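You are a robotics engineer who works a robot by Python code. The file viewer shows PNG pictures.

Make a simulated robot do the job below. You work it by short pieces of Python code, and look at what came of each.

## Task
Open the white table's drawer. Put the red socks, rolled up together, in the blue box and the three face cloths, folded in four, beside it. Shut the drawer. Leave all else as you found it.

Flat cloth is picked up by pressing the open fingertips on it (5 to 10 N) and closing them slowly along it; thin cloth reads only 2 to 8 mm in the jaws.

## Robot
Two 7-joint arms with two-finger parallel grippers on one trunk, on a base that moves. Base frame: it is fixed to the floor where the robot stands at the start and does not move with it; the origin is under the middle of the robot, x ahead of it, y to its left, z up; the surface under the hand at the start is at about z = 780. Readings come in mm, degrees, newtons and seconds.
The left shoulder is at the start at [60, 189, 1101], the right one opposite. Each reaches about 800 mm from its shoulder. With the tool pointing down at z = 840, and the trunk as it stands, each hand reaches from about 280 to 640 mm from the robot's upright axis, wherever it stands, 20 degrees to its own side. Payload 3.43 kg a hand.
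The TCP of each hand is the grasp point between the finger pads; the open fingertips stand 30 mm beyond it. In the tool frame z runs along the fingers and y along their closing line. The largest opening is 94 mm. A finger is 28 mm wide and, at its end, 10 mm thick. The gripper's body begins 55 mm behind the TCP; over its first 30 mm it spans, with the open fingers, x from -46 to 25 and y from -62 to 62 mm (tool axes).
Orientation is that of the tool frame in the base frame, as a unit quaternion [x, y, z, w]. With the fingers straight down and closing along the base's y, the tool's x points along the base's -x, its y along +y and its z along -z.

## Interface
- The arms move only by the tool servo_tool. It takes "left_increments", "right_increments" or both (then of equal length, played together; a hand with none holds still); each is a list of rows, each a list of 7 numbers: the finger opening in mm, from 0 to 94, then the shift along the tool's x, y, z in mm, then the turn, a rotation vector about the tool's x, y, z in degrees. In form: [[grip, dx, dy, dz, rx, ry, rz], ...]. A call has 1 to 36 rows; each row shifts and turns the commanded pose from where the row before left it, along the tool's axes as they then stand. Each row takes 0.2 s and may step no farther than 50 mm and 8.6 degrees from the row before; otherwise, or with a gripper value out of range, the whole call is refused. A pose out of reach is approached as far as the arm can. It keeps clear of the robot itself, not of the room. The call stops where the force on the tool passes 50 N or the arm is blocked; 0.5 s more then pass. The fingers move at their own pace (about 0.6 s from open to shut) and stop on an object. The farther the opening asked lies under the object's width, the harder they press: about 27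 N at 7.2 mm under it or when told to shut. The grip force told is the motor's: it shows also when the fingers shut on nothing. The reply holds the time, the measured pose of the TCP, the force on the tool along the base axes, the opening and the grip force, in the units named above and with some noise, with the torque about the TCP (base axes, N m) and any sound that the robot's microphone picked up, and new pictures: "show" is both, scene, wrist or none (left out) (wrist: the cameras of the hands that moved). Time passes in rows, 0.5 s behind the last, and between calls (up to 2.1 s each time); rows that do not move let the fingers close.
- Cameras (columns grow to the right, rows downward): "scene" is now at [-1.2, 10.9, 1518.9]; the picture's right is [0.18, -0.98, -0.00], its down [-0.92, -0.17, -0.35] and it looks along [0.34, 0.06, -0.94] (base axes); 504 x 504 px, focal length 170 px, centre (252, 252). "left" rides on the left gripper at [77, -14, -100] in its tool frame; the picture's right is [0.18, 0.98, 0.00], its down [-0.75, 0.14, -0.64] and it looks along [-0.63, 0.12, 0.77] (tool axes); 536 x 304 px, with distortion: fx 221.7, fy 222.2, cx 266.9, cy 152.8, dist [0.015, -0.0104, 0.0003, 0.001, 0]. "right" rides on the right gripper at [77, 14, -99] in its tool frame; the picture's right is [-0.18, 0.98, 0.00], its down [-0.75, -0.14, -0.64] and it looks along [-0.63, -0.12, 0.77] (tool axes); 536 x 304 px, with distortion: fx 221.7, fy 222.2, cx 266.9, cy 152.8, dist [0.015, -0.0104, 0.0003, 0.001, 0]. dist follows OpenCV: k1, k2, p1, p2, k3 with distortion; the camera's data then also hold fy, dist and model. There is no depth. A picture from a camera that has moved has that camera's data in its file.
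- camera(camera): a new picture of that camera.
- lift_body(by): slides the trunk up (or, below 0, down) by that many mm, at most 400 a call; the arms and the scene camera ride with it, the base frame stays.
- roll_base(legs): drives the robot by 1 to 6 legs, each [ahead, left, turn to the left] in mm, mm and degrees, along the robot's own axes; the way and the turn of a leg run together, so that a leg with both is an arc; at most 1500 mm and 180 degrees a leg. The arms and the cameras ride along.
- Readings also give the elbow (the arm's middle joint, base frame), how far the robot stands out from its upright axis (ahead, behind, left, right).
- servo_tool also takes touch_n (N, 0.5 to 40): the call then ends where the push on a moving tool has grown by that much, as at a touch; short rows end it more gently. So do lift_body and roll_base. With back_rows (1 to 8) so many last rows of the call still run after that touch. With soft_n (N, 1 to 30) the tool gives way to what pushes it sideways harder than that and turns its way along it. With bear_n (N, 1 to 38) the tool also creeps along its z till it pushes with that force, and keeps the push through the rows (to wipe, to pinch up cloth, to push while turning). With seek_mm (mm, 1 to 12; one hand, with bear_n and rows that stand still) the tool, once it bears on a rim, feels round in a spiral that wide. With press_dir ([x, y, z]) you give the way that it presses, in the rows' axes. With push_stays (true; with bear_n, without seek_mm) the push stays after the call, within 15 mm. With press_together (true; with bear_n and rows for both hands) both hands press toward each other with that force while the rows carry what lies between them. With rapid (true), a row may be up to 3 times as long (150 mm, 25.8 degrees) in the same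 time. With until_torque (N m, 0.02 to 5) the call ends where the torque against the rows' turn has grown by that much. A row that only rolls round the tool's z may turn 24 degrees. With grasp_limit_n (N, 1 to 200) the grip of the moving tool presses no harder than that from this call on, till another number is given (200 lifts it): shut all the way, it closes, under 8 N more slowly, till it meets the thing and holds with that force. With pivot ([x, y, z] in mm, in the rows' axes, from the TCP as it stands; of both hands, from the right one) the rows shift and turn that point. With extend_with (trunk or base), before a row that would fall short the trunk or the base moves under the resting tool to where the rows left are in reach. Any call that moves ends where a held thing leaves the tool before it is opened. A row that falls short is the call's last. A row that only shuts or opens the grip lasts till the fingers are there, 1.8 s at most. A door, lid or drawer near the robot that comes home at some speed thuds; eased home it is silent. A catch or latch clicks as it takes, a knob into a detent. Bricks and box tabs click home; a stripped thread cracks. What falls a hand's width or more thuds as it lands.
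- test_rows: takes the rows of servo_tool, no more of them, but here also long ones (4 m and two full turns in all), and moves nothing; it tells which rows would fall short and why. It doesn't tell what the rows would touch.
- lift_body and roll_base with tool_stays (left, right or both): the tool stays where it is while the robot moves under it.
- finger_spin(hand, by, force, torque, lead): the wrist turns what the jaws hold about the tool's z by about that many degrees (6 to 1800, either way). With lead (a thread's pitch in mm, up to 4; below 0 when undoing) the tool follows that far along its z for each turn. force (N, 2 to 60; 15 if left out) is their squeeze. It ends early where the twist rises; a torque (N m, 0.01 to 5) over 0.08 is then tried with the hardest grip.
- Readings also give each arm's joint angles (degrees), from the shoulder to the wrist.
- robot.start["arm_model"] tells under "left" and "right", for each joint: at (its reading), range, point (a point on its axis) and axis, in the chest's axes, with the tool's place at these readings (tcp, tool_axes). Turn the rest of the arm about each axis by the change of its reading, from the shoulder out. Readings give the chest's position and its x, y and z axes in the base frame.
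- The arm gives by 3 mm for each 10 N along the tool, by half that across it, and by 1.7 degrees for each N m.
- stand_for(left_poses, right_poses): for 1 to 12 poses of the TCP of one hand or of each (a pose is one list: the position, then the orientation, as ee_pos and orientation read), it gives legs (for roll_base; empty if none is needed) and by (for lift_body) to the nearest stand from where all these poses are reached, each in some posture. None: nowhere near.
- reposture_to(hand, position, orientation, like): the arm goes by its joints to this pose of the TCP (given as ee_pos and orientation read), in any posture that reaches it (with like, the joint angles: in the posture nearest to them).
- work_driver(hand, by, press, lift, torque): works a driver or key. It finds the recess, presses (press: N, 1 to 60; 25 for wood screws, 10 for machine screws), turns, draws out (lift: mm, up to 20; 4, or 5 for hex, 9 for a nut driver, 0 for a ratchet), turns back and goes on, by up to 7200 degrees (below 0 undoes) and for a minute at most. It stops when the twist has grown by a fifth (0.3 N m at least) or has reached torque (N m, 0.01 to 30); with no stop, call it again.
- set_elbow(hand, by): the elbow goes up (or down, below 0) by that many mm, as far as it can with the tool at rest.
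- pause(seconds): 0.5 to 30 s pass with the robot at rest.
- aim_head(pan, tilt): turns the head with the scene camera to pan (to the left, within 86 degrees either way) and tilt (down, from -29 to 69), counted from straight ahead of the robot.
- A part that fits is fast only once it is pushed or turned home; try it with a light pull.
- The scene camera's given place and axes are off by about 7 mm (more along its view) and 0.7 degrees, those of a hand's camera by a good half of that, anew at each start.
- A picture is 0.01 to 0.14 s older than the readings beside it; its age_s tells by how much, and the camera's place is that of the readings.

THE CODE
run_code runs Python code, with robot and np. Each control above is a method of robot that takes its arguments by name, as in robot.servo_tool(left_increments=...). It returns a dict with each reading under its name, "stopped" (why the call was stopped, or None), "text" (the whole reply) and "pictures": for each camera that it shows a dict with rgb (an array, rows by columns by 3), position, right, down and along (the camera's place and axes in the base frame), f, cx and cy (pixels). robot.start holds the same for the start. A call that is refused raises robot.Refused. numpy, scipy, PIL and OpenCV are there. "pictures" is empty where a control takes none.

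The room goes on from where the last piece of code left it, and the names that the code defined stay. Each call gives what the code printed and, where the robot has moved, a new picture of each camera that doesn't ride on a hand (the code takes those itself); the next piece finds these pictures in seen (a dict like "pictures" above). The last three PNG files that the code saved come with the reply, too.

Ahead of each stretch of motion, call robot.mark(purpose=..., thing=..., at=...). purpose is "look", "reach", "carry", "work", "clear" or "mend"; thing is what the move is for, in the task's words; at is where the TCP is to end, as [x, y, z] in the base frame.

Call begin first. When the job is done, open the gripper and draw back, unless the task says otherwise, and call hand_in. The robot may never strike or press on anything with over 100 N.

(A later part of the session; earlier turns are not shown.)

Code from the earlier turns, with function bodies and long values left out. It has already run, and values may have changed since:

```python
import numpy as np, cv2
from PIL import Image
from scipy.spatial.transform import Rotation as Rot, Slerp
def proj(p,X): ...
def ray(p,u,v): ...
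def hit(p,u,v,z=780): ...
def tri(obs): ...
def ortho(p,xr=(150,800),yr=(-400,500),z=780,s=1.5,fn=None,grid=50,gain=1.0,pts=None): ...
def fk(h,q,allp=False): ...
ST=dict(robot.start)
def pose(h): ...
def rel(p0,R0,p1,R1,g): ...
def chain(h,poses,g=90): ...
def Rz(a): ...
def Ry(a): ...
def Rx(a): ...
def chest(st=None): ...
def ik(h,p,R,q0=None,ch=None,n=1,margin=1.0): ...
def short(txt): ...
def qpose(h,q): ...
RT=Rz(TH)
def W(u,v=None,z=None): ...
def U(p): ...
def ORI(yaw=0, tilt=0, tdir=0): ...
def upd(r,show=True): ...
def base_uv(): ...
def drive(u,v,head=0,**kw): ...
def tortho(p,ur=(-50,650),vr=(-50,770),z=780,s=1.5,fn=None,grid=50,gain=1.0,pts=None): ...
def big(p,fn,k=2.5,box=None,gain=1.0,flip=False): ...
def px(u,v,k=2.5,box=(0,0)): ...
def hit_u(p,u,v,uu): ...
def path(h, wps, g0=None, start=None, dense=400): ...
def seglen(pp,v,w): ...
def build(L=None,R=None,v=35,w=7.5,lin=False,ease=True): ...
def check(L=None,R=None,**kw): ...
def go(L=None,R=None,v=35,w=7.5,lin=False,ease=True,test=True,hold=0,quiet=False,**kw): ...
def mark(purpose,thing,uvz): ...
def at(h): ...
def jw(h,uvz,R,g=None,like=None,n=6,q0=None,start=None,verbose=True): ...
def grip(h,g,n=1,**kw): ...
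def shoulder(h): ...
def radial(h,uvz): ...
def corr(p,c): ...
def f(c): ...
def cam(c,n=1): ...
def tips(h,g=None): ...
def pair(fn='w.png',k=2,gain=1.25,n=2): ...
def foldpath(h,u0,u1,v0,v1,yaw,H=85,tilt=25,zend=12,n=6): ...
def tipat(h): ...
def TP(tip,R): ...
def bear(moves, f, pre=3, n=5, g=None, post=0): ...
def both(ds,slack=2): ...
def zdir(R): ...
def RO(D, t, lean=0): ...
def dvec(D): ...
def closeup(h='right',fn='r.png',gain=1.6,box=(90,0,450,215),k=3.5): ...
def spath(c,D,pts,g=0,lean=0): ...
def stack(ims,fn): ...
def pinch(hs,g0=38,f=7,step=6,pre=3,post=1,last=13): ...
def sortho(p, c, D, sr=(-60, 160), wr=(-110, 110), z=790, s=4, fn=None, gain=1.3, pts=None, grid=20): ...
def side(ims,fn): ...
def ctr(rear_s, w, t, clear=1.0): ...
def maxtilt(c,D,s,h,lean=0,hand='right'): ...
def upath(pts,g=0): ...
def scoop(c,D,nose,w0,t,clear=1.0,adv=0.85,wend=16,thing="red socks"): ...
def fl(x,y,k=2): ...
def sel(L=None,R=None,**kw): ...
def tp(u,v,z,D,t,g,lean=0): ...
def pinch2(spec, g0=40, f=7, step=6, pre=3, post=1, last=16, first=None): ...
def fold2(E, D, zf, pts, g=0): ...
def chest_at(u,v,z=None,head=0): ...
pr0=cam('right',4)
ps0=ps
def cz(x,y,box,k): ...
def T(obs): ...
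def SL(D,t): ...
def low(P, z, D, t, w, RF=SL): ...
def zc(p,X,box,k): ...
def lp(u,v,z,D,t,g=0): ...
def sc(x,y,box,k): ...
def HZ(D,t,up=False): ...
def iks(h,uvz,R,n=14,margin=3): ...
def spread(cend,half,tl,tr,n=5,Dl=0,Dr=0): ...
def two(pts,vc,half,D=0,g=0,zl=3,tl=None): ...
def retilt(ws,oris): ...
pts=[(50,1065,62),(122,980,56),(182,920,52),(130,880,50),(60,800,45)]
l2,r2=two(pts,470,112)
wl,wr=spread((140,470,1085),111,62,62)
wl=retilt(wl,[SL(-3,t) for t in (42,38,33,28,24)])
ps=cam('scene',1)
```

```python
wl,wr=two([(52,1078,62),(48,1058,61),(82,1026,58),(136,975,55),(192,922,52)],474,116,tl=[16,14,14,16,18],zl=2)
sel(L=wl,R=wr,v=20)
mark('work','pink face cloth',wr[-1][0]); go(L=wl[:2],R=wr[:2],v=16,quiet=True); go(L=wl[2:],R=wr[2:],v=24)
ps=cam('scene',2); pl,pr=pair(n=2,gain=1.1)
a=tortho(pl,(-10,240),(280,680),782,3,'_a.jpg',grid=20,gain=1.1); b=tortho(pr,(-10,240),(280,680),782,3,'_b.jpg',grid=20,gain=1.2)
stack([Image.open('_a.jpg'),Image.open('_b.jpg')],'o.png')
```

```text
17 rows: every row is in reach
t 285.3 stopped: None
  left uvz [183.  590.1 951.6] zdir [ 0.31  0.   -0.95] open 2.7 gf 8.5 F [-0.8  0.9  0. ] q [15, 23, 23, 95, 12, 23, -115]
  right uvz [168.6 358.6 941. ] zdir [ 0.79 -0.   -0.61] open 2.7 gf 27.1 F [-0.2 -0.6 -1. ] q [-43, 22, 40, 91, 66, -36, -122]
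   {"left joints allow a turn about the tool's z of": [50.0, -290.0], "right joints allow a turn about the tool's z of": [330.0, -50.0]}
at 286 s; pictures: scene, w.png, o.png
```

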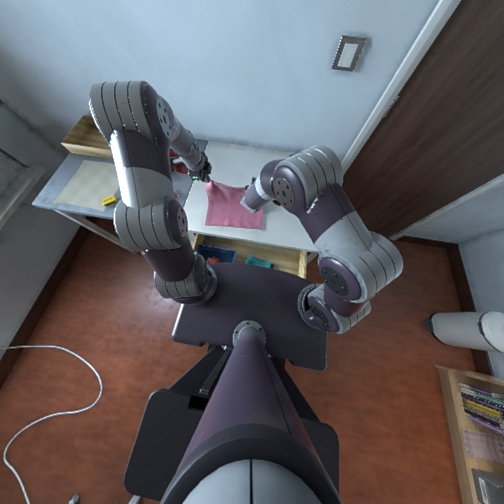

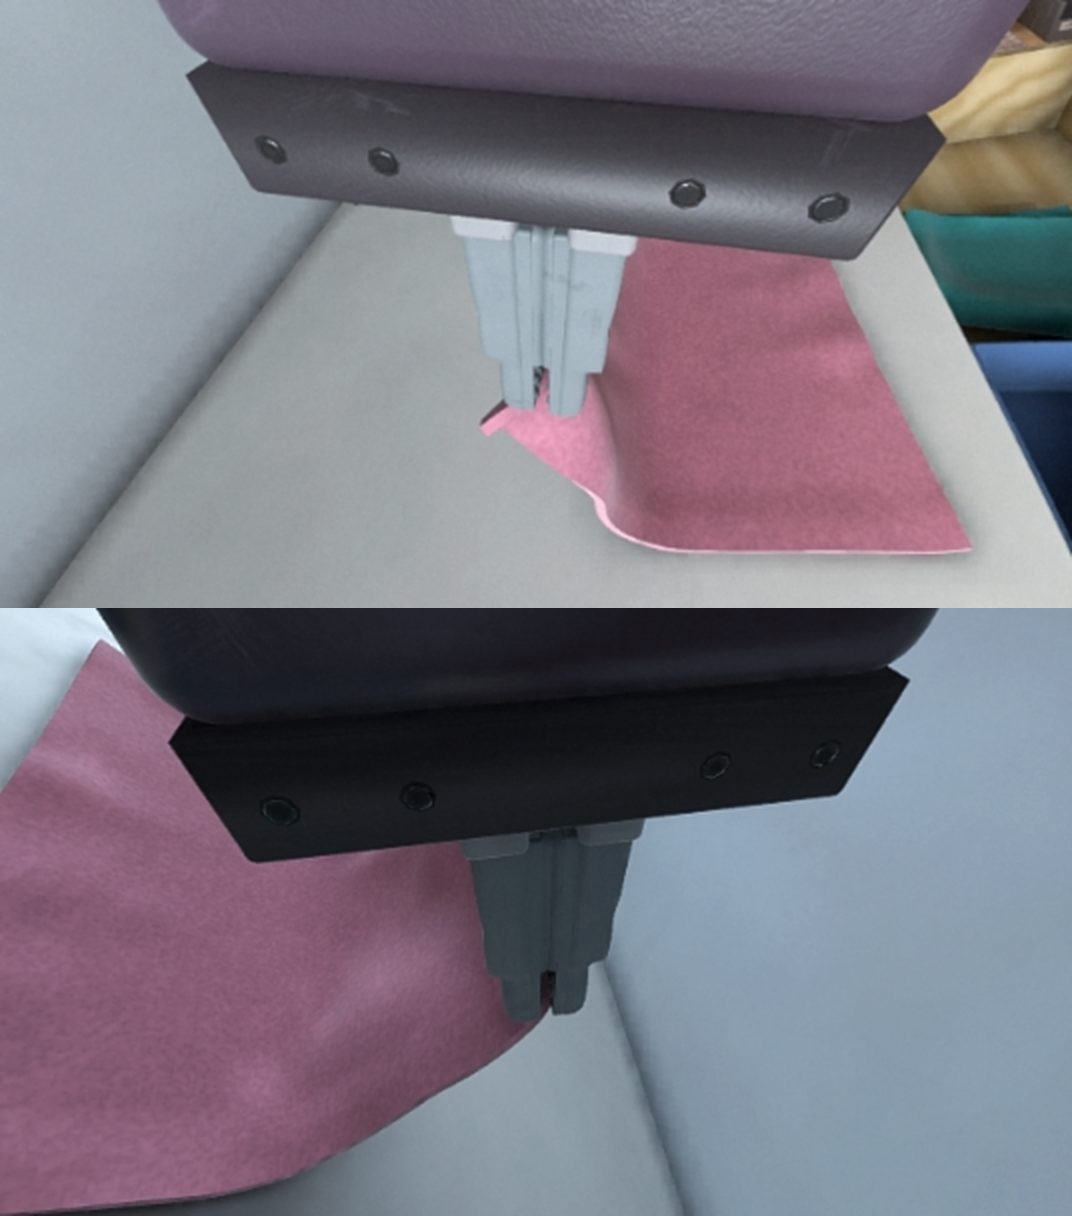

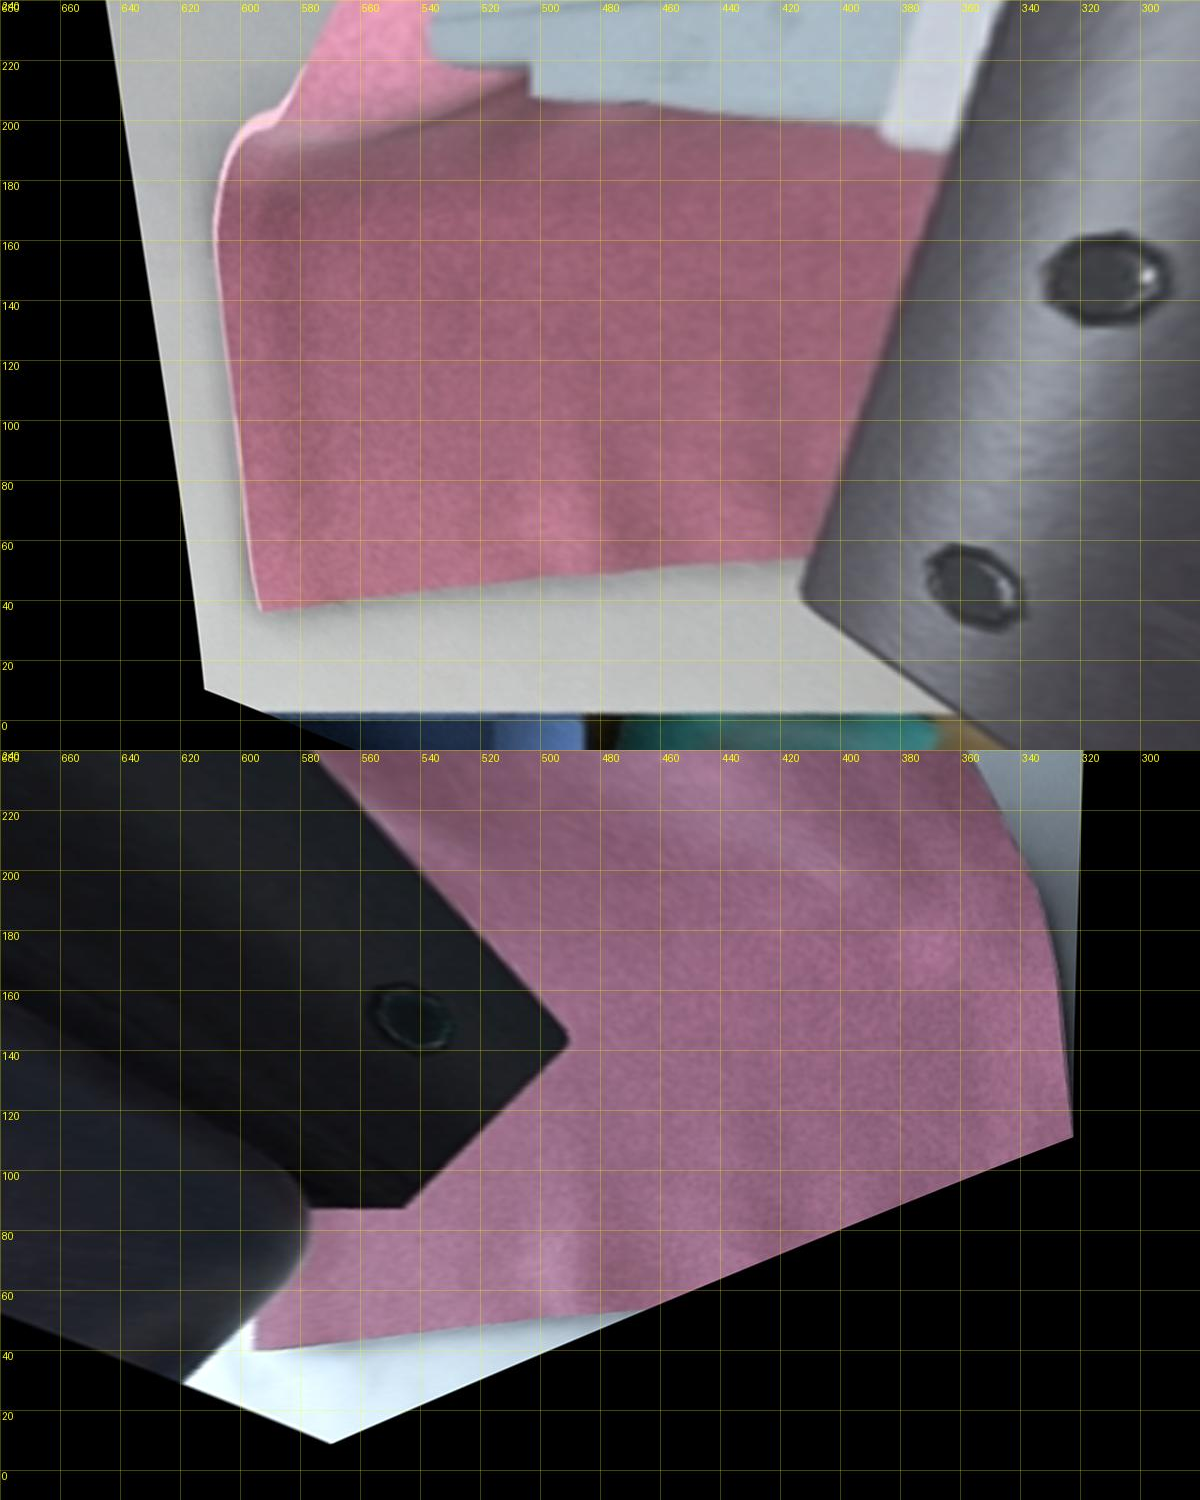

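```python
tortho(ps,(-10,240),(280,680),782,3,'o.png',grid=20,gain=1.1)
def fold1(E,D,half,pts,tl,zl=3,zf=779):
    P=[np.array(E,float)+dvec(D)[:2]*q[0] for q in pts]
    return two([(p[0],zf+q[1],q[2],q[3] if len(q)>3 else 0) for p,q in zip(P,pts)],[p[1] for p in P],half,D=D,tl=tl,zl=zl)
E=(52,457.5); D=5.7
wl,wr=fold1(E,D,117,[(118,121,51),(78,98,50),(34,58,47),(12,27,45),(6,14,45)],[17,15,12,11,11])
sel(L=wl,R=wr,v=20)
mark('work','pink face cloth',wr[-1][0]); go(L=wl,R=wr,v=20)
ps=cam('scene',2); big(ps,'s.png',7,(180,160,300,260),gain=1.1); pl,pr=pair(n=2,gain=1.1)
```

```text
11 rows: every row is in reach
t 288.5 stopped: None
  left uvz [ 40.6 574.2 826.2] zdir [ 0.19  0.02 -0.98] open 2.7 gf 8.2 F [-0.2  0.2  0.3] q [18, 8, 60, 98, 37, 4, -139]
  right uvz [ 49.1 340.2 814.3] zdir [ 0.7   0.07 -0.71] open 2.7 gf 27.1 F [-0.4 -0.5 -0.4] q [-52, 22, 62, 92, 49, -42, -94]
   {"left joints allow a turn about the tool's z of": [60.0, -360.0], "right joints allow a turn about the tool's z of": [280.0, -80.0]}
at 289 s; pictures: scene, o.png, s.png, w.png
```

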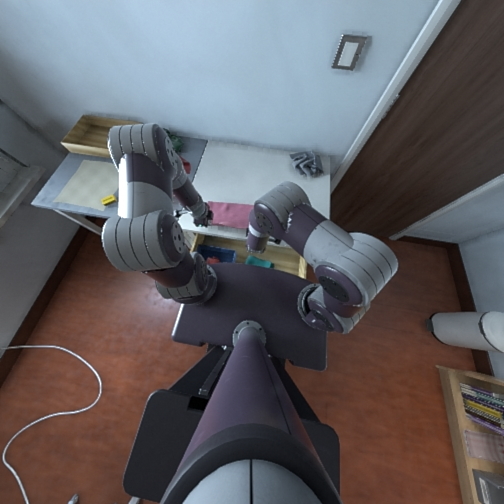

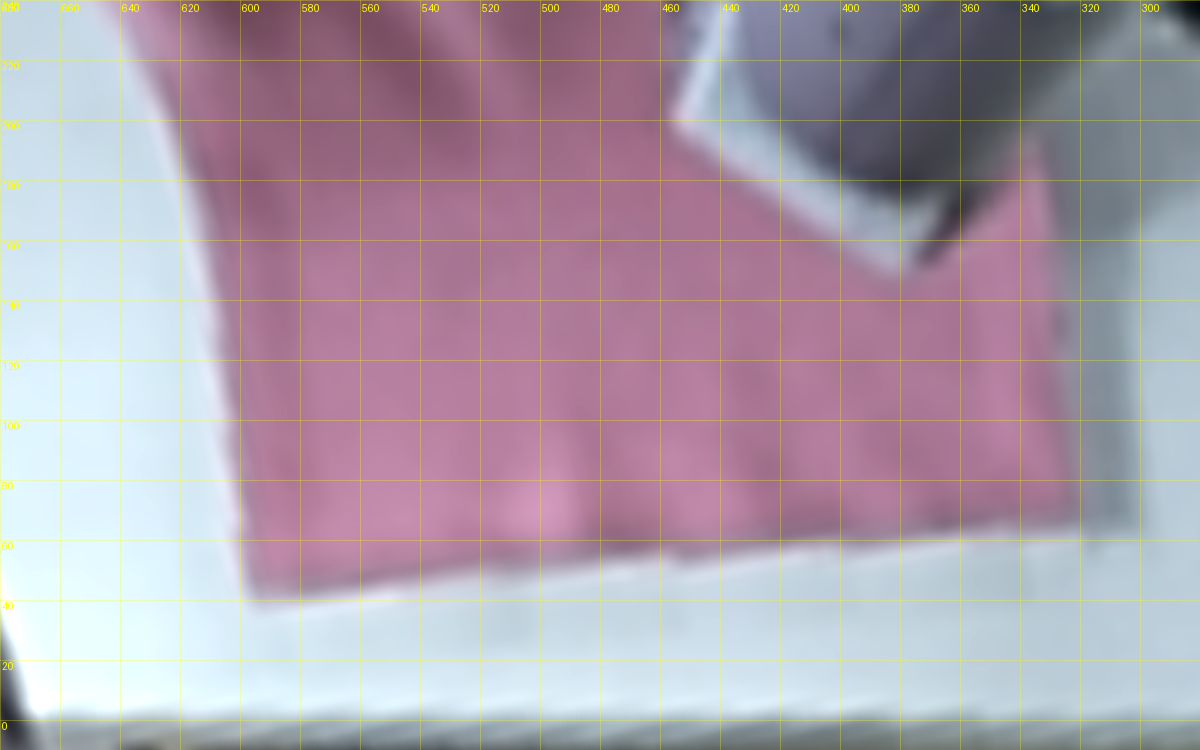

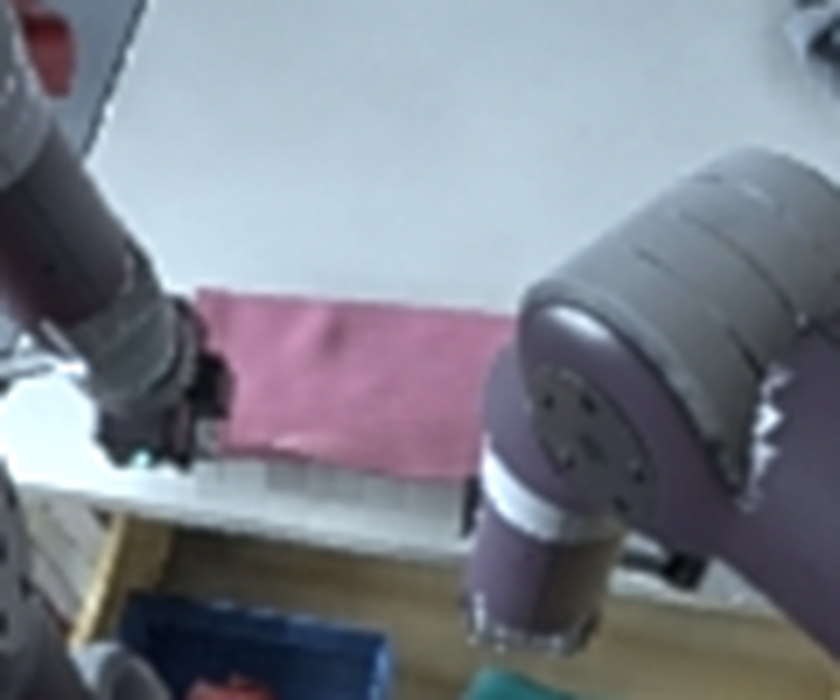

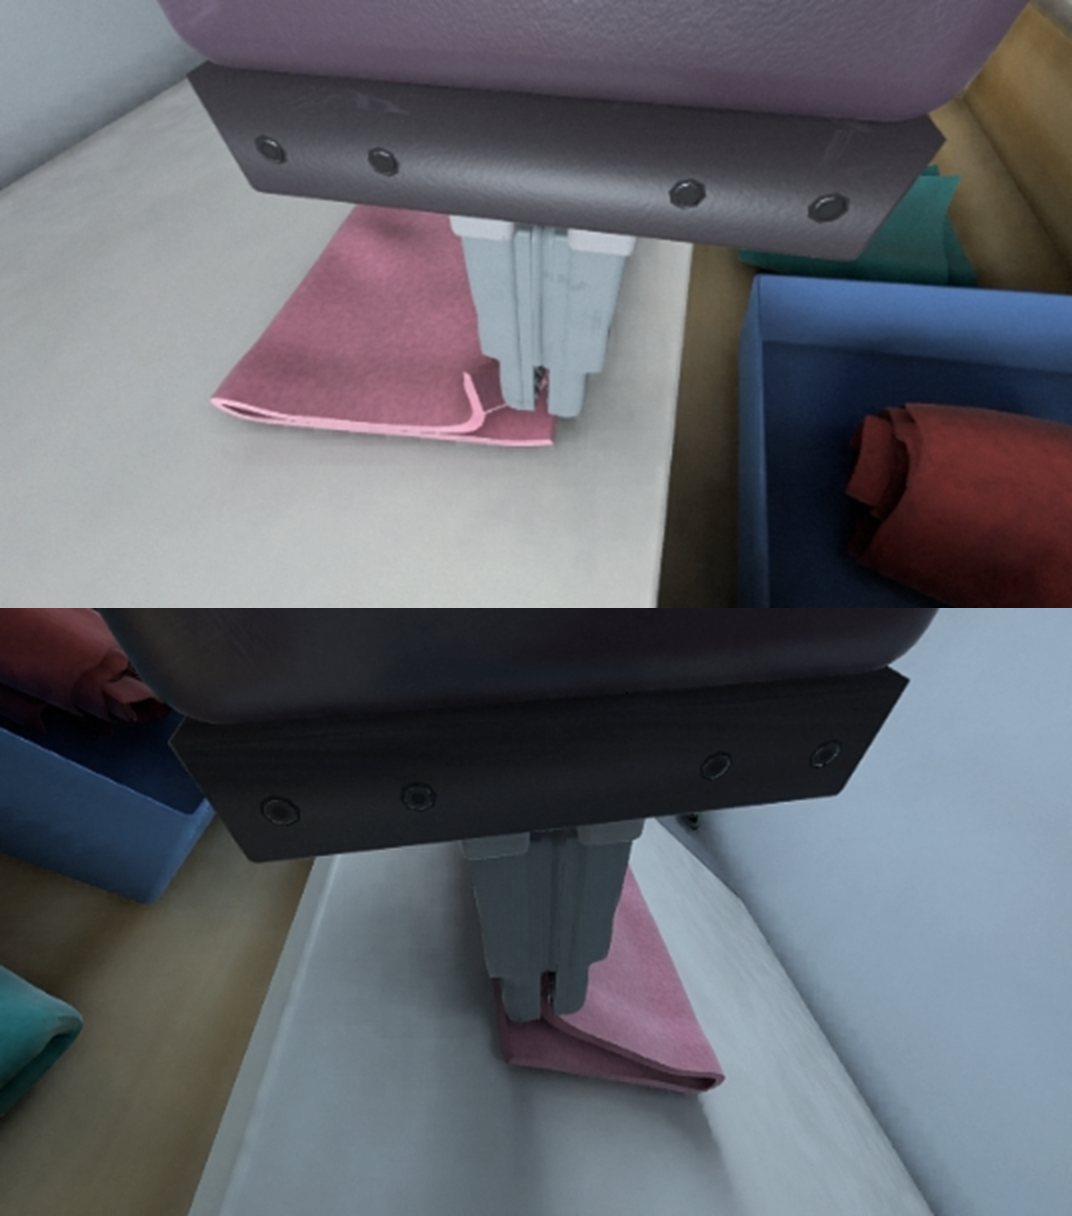

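```python
wl,wr=fold1(E,D,117,[(-3,18,45,16),(-16,26,45,24),(-26,50,44,30),(-26,90,40,36)],[11,11,8,6])
wl=[(TP(np.r_[np.array(E)+dvec(D)[:2]*s+dvec(D+90)[:2]*117,782+h],SL(D,t)),SL(D,t),g) for s,h,t,g in((-6,14,11,18),(-18,18,9,32),(-24,45,6,36),(-22,90,4,40))]
sel(L=wl,R=wr,v=12)
mark('clear','pink face cloth',wr[-1][0]); go(L=wl,R=wr,v=12)
ps=cam('scene',2); big(ps,'s.png',7,(180,160,300,260),gain=1.1); pl,pr=pair(n=2,gain=1.1)
```

```text
10 rows: every row is in reach
t 291.0 stopped: None
  left uvz [ 16.2 571.7 902.1] zdir [ 0.07  0.01 -1.  ] open 38.8 gf 0.1 F [ 0.2  0.  -0.1] q [18, 27, 2, 137, 4, 10, -106]
  right uvz [ 18.1 335.9 892. ] zdir [ 0.64  0.07 -0.77] open 35.4 gf 0.1 F [ 0.2 -0.2 -0.7] q [-54, 8, 50, 110, 61, -33, -106]
   {"left joints allow a turn about the tool's z of": [60.0, -280.0], "right joints allow a turn about the tool's z of": [300.0, -80.0]}
at 291 s; pictures: scene, s.png, w.png
```

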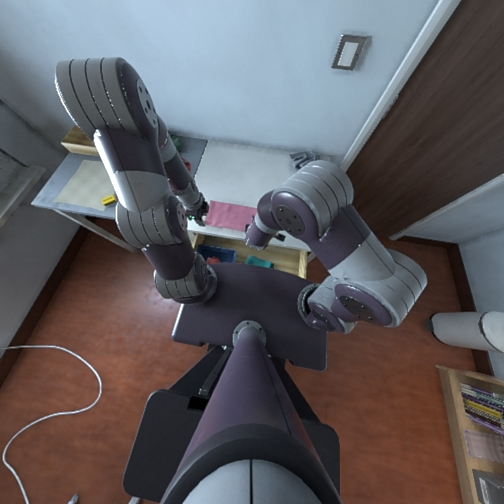

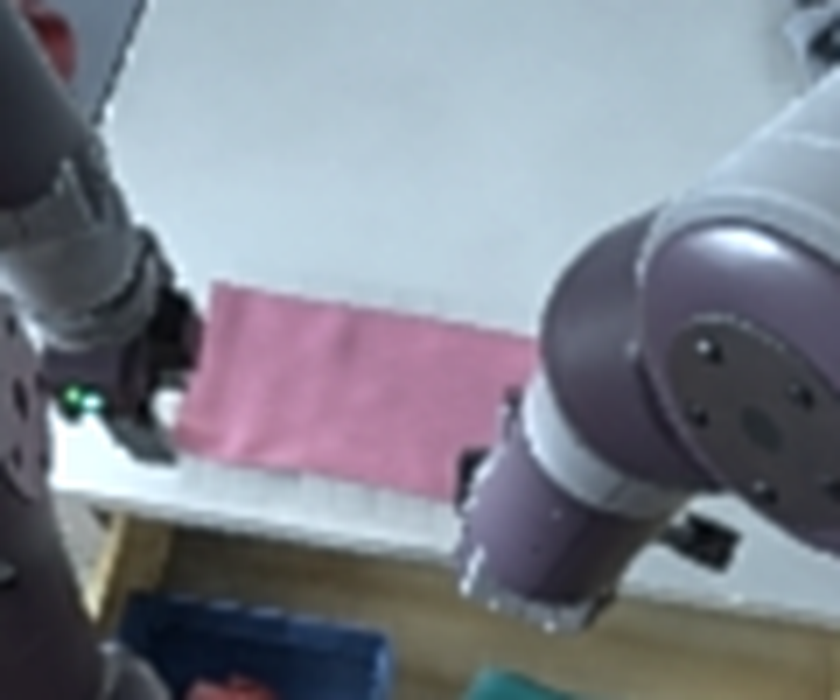

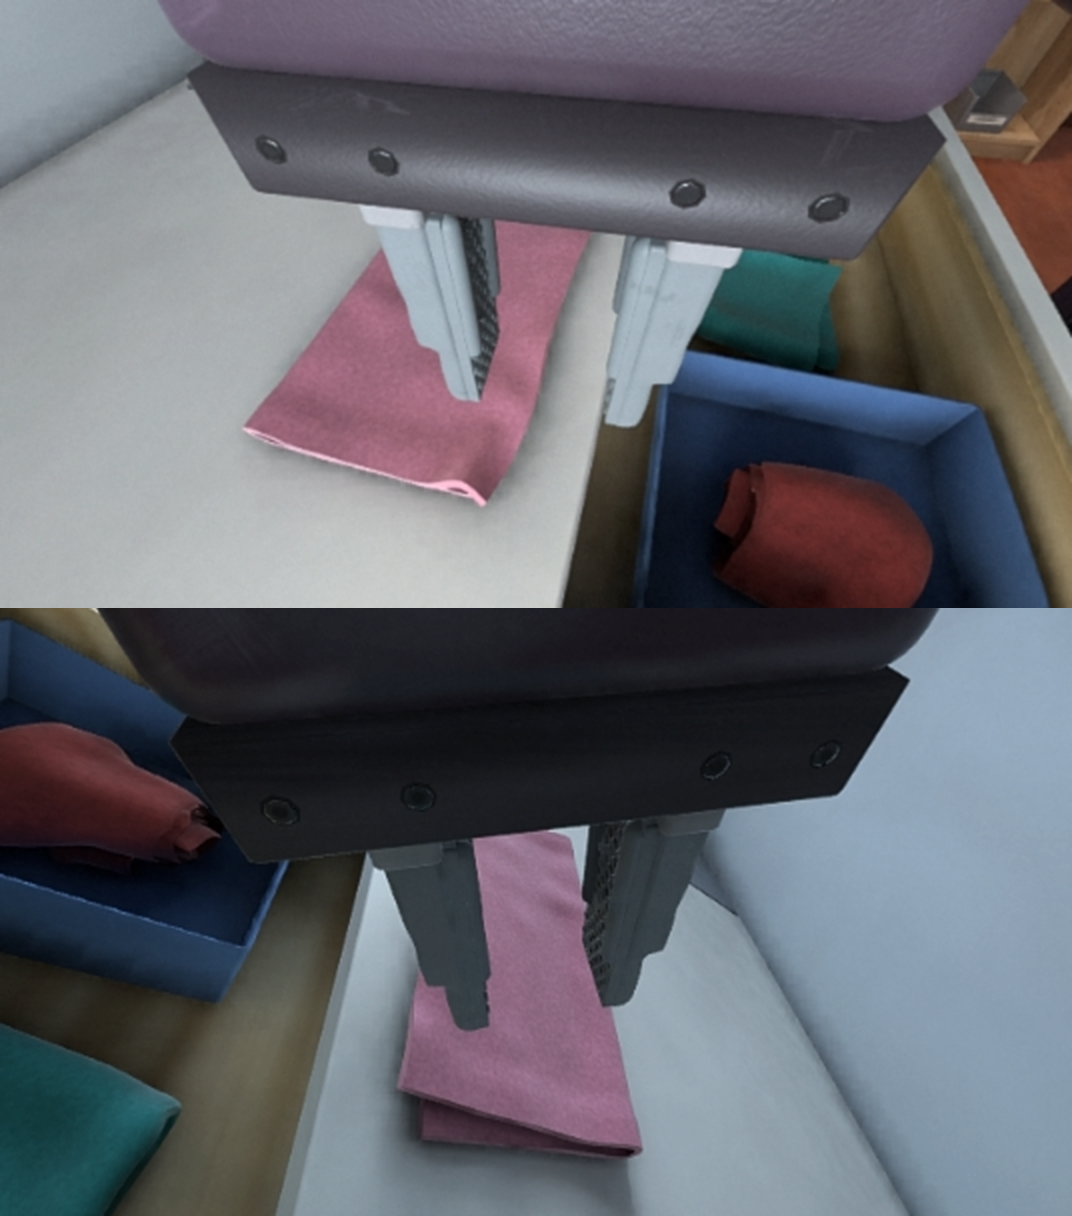

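```python
a=tortho(pl,(-10,240),(280,640),783,3,'_a.jpg',grid=20,gain=1.1); b=tortho(pr,(-10,240),(280,640),783,3,'_b.jpg',grid=20,gain=1.3)
stack([Image.open('_a.jpg'),Image.open('_b.jpg')],'o.png')
big(pr,'r.png',8,(200,15,350,120),gain=1.5,flip=True)
```

```text
at 291 s; pictures: o.png, r.png
```

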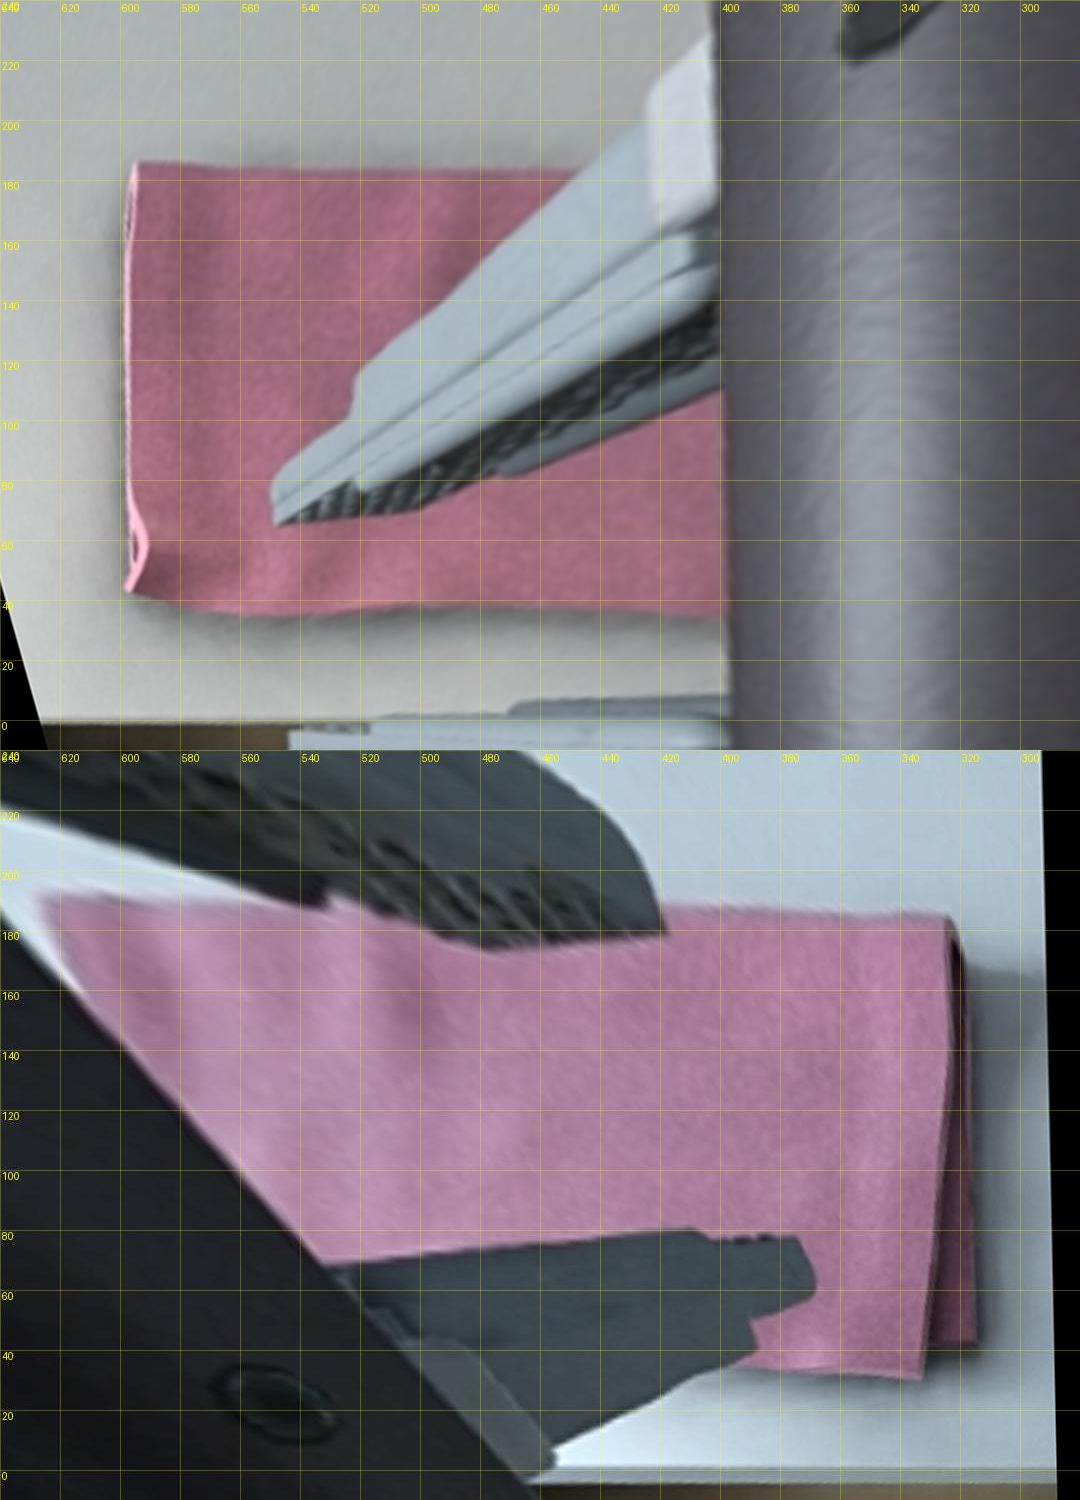

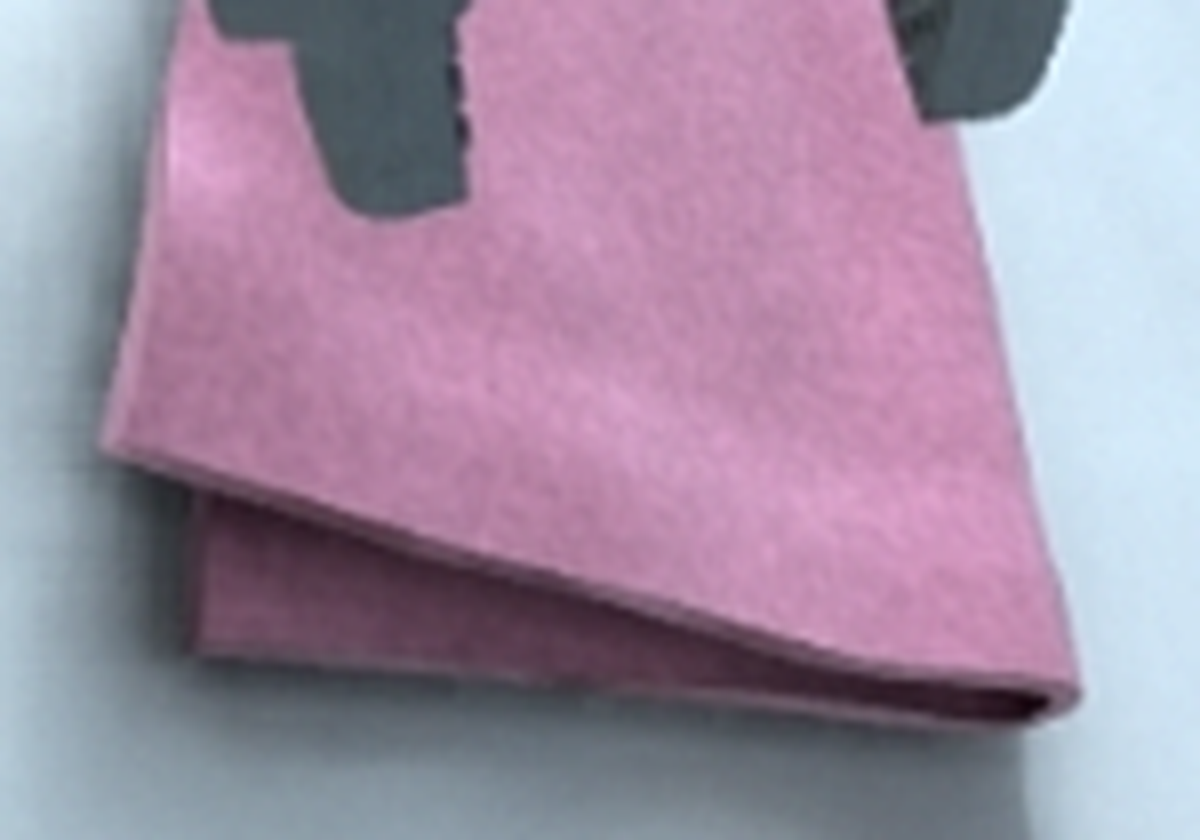

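```python
Rg=RO(0,33)
wr=jw('right',TP((365,120,880),Rg),Rg,45,like=[0,55,0,75,0,15,-90],n=7)
print([np.round(np.array(w[0])+30*(RT.inv()*w[1]).apply([0,0,1])).astype(int).tolist() for w in wr])
if sel(R=wr):
    mark('reach','grey face cloth',wr[-1][0]); go(R=wr,v=38)
    pr=cam('right',3); big(pr,'r.png',2.5,gain=1.2,flip=True)
    ps=cam('scene',3)
    a=big(pr0,'_a.jpg',6,(50,10,180,150),gain=1.4,flip=True); b=big(ps0,'_b.jpg',16,(280,138,332,190),gain=1.2); side([a,b],'z.png')
```

```text
right ik err 0.0 [-2, 57, 1, 75, -3, 13, -86]
[[86, 362, 871], [139, 368, 875], [194, 356, 878], [248, 325, 880], [297, 274, 881], [337, 205, 881], [365, 120, 880]]
15 rows: every row is in reach
t 294.8 stopped: None
  left uvz [ 16.7 571.  901.9] zdir [ 0.07  0.01 -1.  ] open 38.8 gf 0.0 F [-0.3 -0.1  0. ] q [18, 23, 10, 133, 4, 10, -106]
  right uvz [348.8 119.7 903.6] zdir [ 0.54  0.01 -0.84] open 44.2 gf 0.1 F [-0.1 -0.6 -0.4] q [-2, 62, -9, 82, -2, 12, -87]
   {"right joints allow a turn about the tool's z of": [260.0, -90.0]}
at 295 s; pictures: scene, r.png, z.png
```

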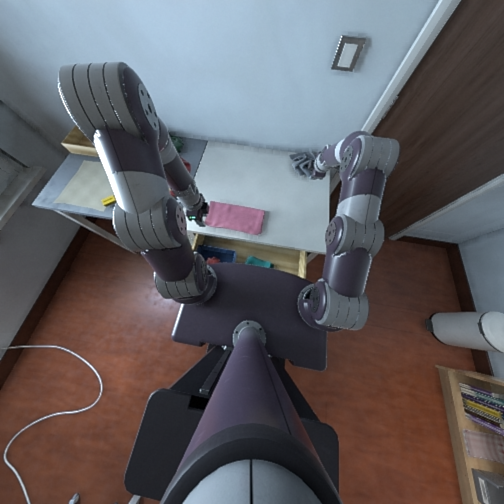

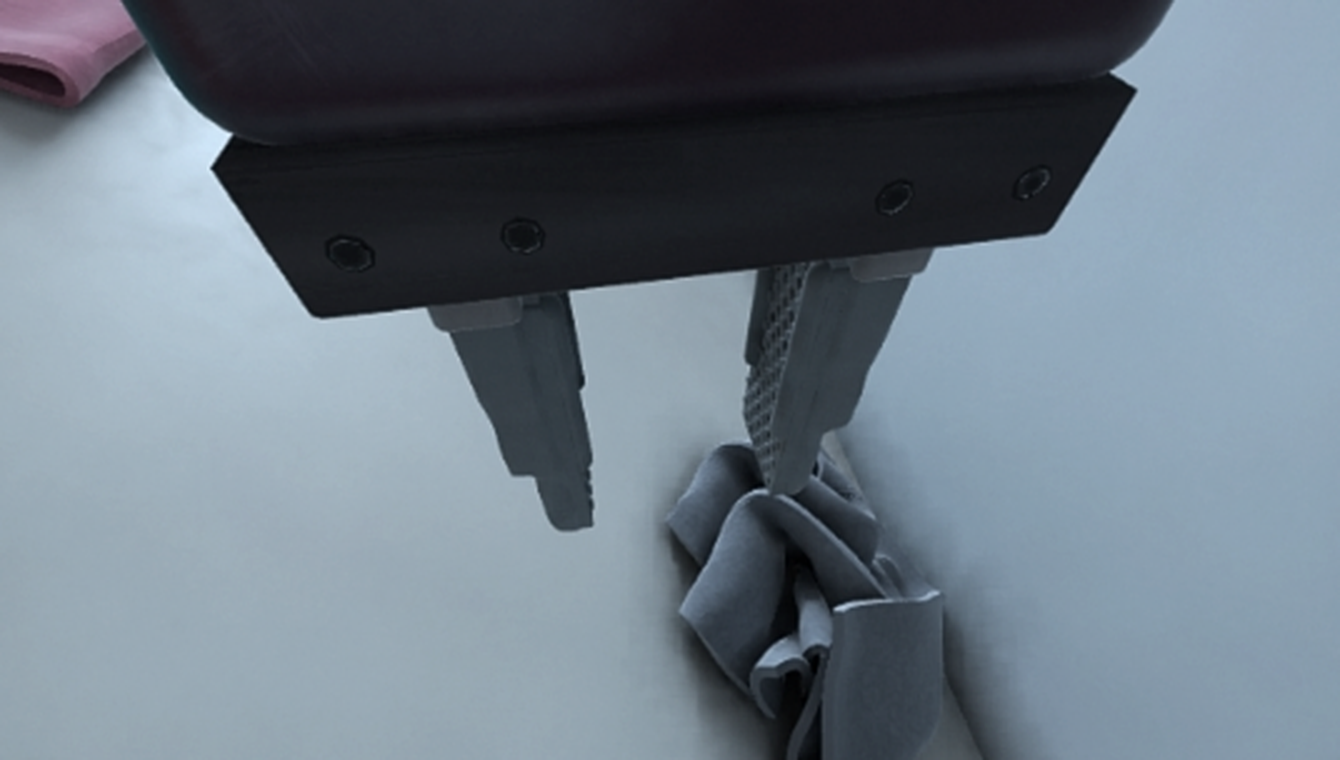

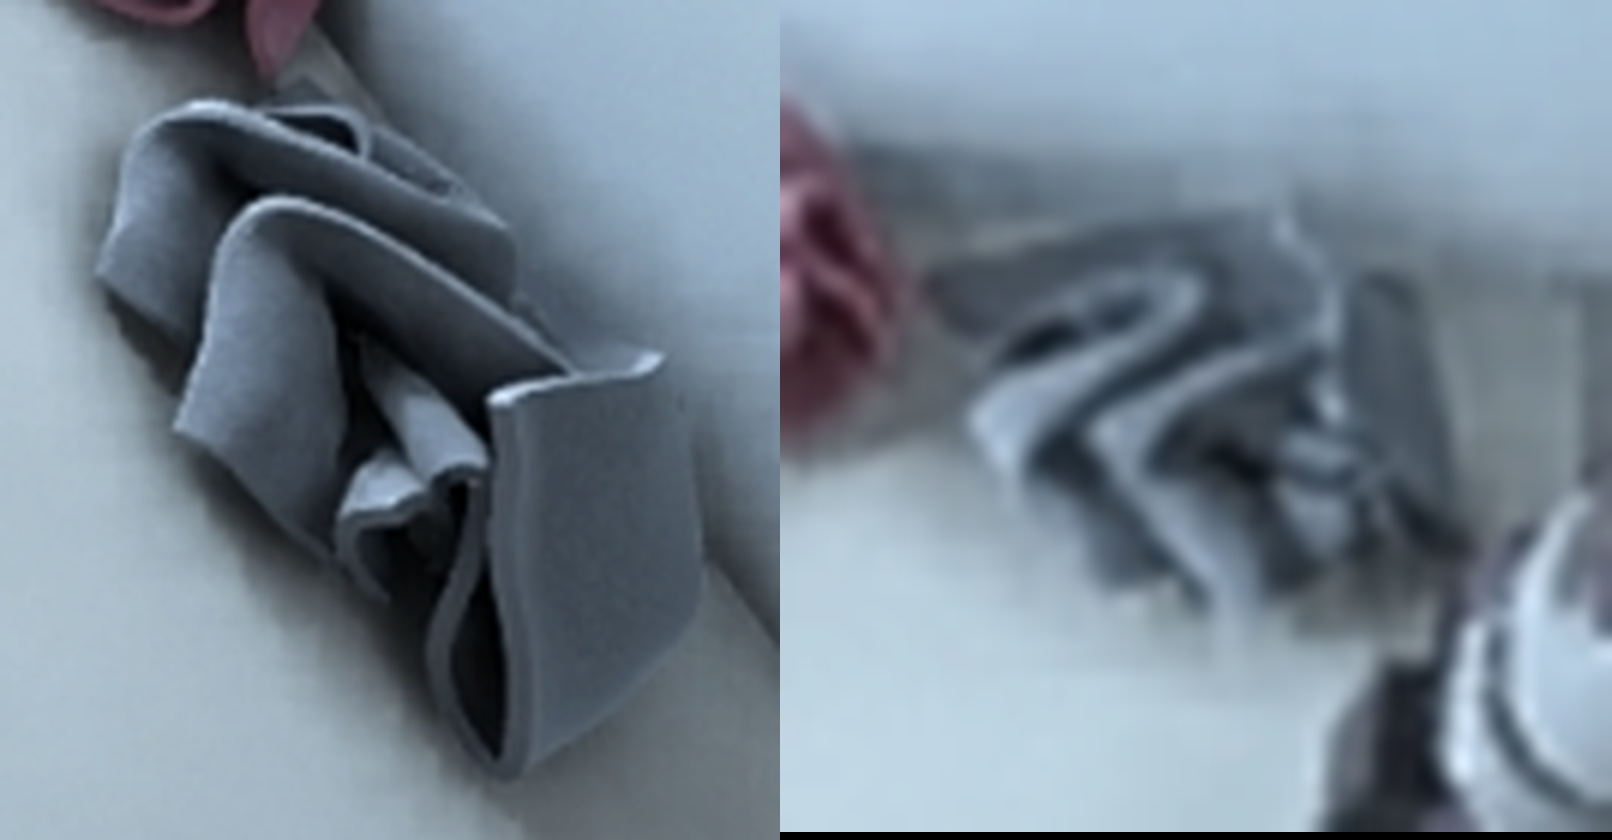

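```python
b0=(50,10,180,150)
for nm,a,b in (('G1',(178,430),(680,612)),('G2',(98,272),(668,520)),('G3',(493,400),(835,607)),('G3b',(665,355),(942,594)),('G4',(385,598),(772,717))):
    print(nm,T([(pr0,*cz(*a,b0,6)),(pr,*fl(*b,2.5))]))
big(pr,'r.png',8,(140,0,290,140),gain=1.8,flip=True)
print(np.round(U(hit(pr0,*cz(510,782,b0,6),781))),np.round(U(hit(pr0,*cz(700,610,b0,6),785))))
```

```text
G1 (array([428.5, 115.7, 784.9]), [[0.1, 0.5], [0.0, -0.7]])
G2 (array([434. , 160.1, 781.8]), [[-0.0, 0.3], [0.1, -0.5]])
G3 (array([462.8,  99.1, 835.6]), [[0.2, 0.7], [-0.0, -1.1]])
G3b (array([560.7, 112.2, 824.2]), [[0.0, 0.3], [0.0, -0.4]])
G4 (array([465.1,  74.3, 784.3]), [[0.5, 0.9], [-0.3, -1.3]])
[475.  35. 781.] [573.  60. 785.]
at 295 s; pictures: r.png
```

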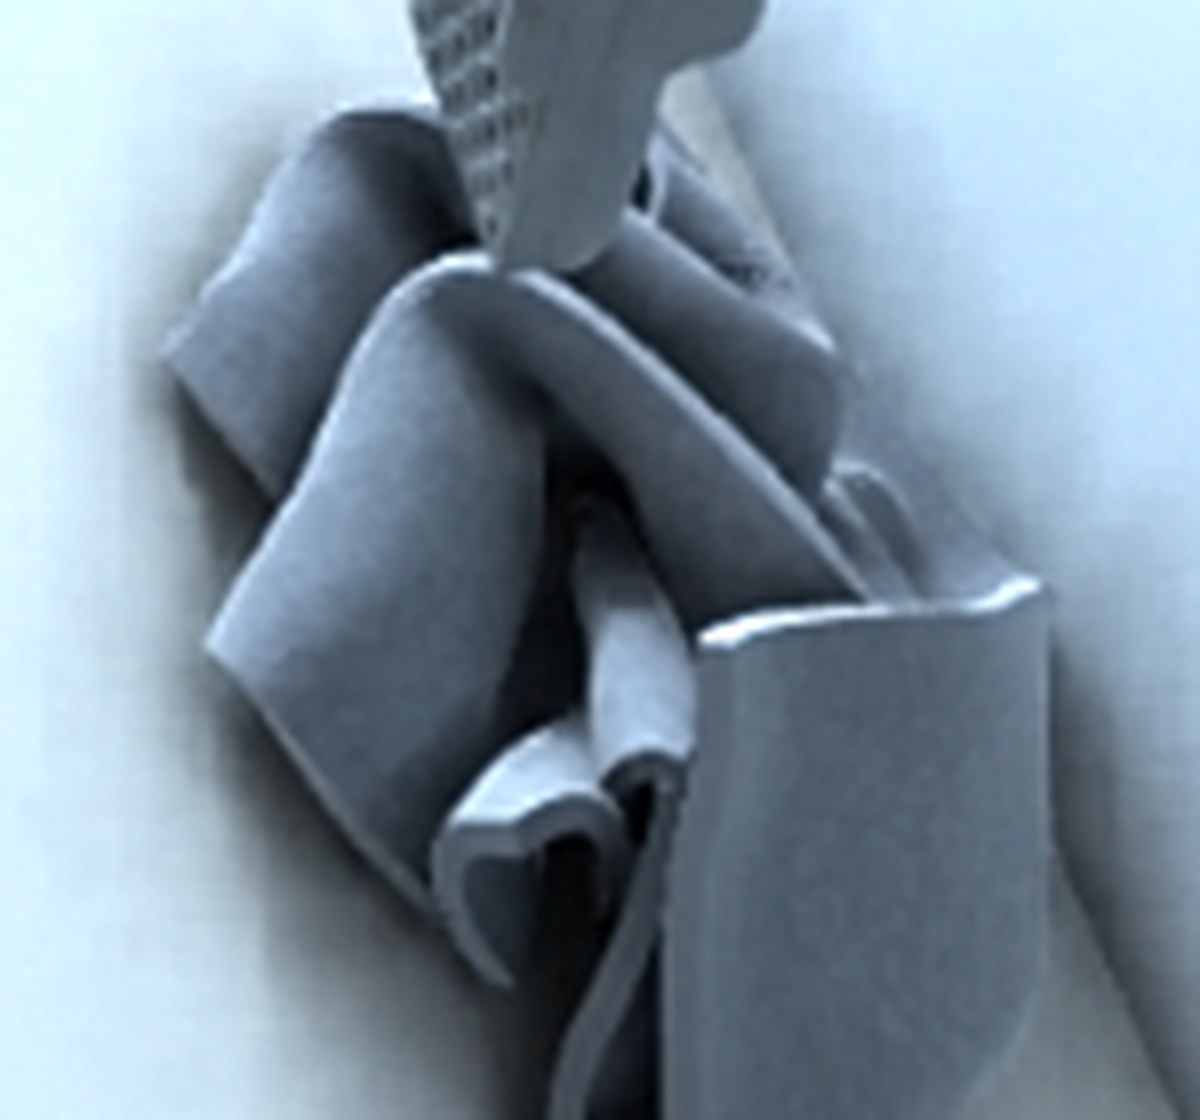

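```python
b1=(140,0,290,140)
G3=np.array([462.8,99.1,835.6])
print('loop',T([(pr0,*cz(455,468,b0,6)),(pr,*cz(650,760,b1,8))]))
print('loop2',T([(pr0,*cz(430,497,b0,6)),(pr,*cz(585,800,b1,8))]))
# points of the near hem, taken to lie near u=463..472
for xy,u in (((493,450),463),((492,520),464),((505,600),466),((518,680),470)):
    d=ray(pr0,*cz(*xy,b0,6)); c0=U(pr0['position']); dd=RT.inv().apply(d); print(xy,np.round(c0+dd*(u-c0[0])/dd[0],1))
for xy,u in (((697,700),463),((685,800),464),((665,900),465),((660,1000),466)):
    d=ray(pr,*cz(*xy,b1,8)); c0=U(pr['position']); dd=RT.inv().apply(d); print('pr',xy,np.round(c0+dd*(u-c0[0])/dd[0],1))
```

```text
loop (array([473.7,  92.6, 812. ]), [[0.1, 0.3], [-0.1, -0.5]])
loop2 (array([460.4,  87.7, 811.5]), [[0.4, 0.9], [-0.2, -1.3]])
(493, 450) [463.   89.9 828.6]
(492, 520) [464.   78.5 818.6]
(505, 600) [466.   64.6 809.6]
(518, 680) [470.   51.  799.4]
pr (697, 700) [463.   93.7 831.3]
pr (685, 800) [464.   85.  823.7]
pr (665, 900) [465.   76.7 815.1]
pr (660, 1000) [466.   67.9 808.6]
at 295 s; pictures: none, as the robot has not moved
```

```python
def frame(z,x):
    z=np.array(z,float); z/=np.linalg.norm(z); x=np.array(x,float); x-=z*(x@z); x/=np.linalg.norm(x)
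    return RT*Rot.from_matrix(np.c_[x,np.cross(z,x),z])
hem=np.array([0.06,-0.78,-0.62]); top=np.array([0.985,0.13,-0.115]); n=np.cross(hem,top); n/=np.linalg.norm(n); print(n)
zg=np.array([0.925,-0.12,-0.36]); Rg=frame(zg,hem); M=(RT.inv()*Rg).as_matrix(); print(np.round(M,2),zg@n)
H=np.array([464,86,825.]); tipg=H+15*M[:,2]+5*n
c=TP(tipg,Rg)
print('body',np.round([ (c+M@np.array([a,b,d]))[2] for a in(-46,25) for b in(-58,58) for d in(-55,-85)]),'cam',np.round(c+M@np.array([85,14,-95])))
e,q=ik('right',W(c),Rg,q0=[0,85,0,35,-100,20,50],n=6); print(e,np.round(q))
e,q=ik('right',W(c),Rg,q0=[0,85,0,35,60,-20,-110],n=6); print(e,np.round(q))
pre=TP(tipg-42*M[:,2],Rg)
w1=[(pre+np.array([-25,8,25]),Slerp([0,1],Rot.concatenate([pose('right')[1],Rg]))(0.7),26),(pre,Rg,20)]
sel(R=w1+[(c,Rg,20)],v=20)
```

```text
[ 0.17064953 -0.60503926  0.77769289]
[[-0.31 -0.22  0.93]
 [-0.79  0.6  -0.12]
 [-0.52 -0.77 -0.36]] -0.04951391576976426
body [923. 934. 833. 844. 886. 897. 796. 807.] cam [334.  37. 813.]
0.01666615128376064 [  -0.   79.   34.   12. -153.   15.  101.]
0.0007983505276064272 [ -0.  80.  19.  34.  18. -23. -70.]
11 rows: every row is in reach
at 295 s; pictures: scene
```

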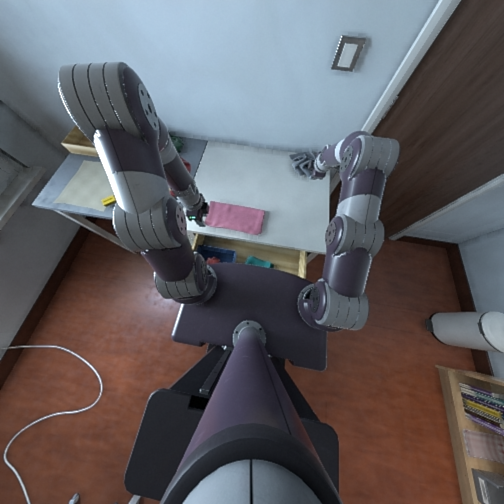

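```python
zg=np.array([0.875,-0.13,-0.465]); Rg=frame(zg,[0.06,-0.83,-0.55]); M=(RT.inv()*Rg).as_matrix(); print(np.round(M,2),zg@n)
tipg=H+15*M[:,2]+4*n; c=TP(tipg,Rg)
print('body',np.round([ (c+M@np.array([a,b,d]))[2] for a in(-46,25) for b in(-58,58) for d in(-55,-85)]),'cam',np.round(c+M@np.array([85,14,-95])))
app=np.array([0.96,0.0,-0.28]); app-=n*(app@n); app/=np.linalg.norm(app)
pre=c-38*app
w1=[(pre+np.array([-28,10,22]),Slerp([0,1],Rot.concatenate([pose('right')[1],Rg]))(0.7),26),(pre,Rg,20)]
if sel(R=w1+[(c,Rg,20)],v=20):
    mark('reach','grey face cloth',c); go(R=w1,v=22)
    pr=cam('right',3); big(pr,'r.png',5,(130,20,390,190),gain=1.8,flip=True)
```

```text
[[-0.34 -0.35  0.88]
 [-0.86  0.5  -0.13]
 [-0.39 -0.79 -0.47]] -0.13365375330880158
body [925. 939. 833. 847. 897. 911. 805. 819.] cam [335.  32. 835.]
9 rows: every row is in reach
t 298.2 stopped: None
  left uvz [ 16.5 571.1 901.9] zdir [ 0.07  0.01 -1.  ] open 38.8 gf 0.0 F [ 0.1 -0.2 -0.1] q [18, 30, -4, 140, 5, 9, -107]
  right uvz [414.7  87.4 844.9] zdir [ 0.87 -0.13 -0.47] open 21.1 gf 0.1 F [ 0.3 -1.1 -0.9] q [-1, 61, 57, 9, -134, 11, 76]
   {"right joints allow a turn about the tool's z of": [110.0, -270.0]}
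at 298 s; pictures: scene, r.png
```

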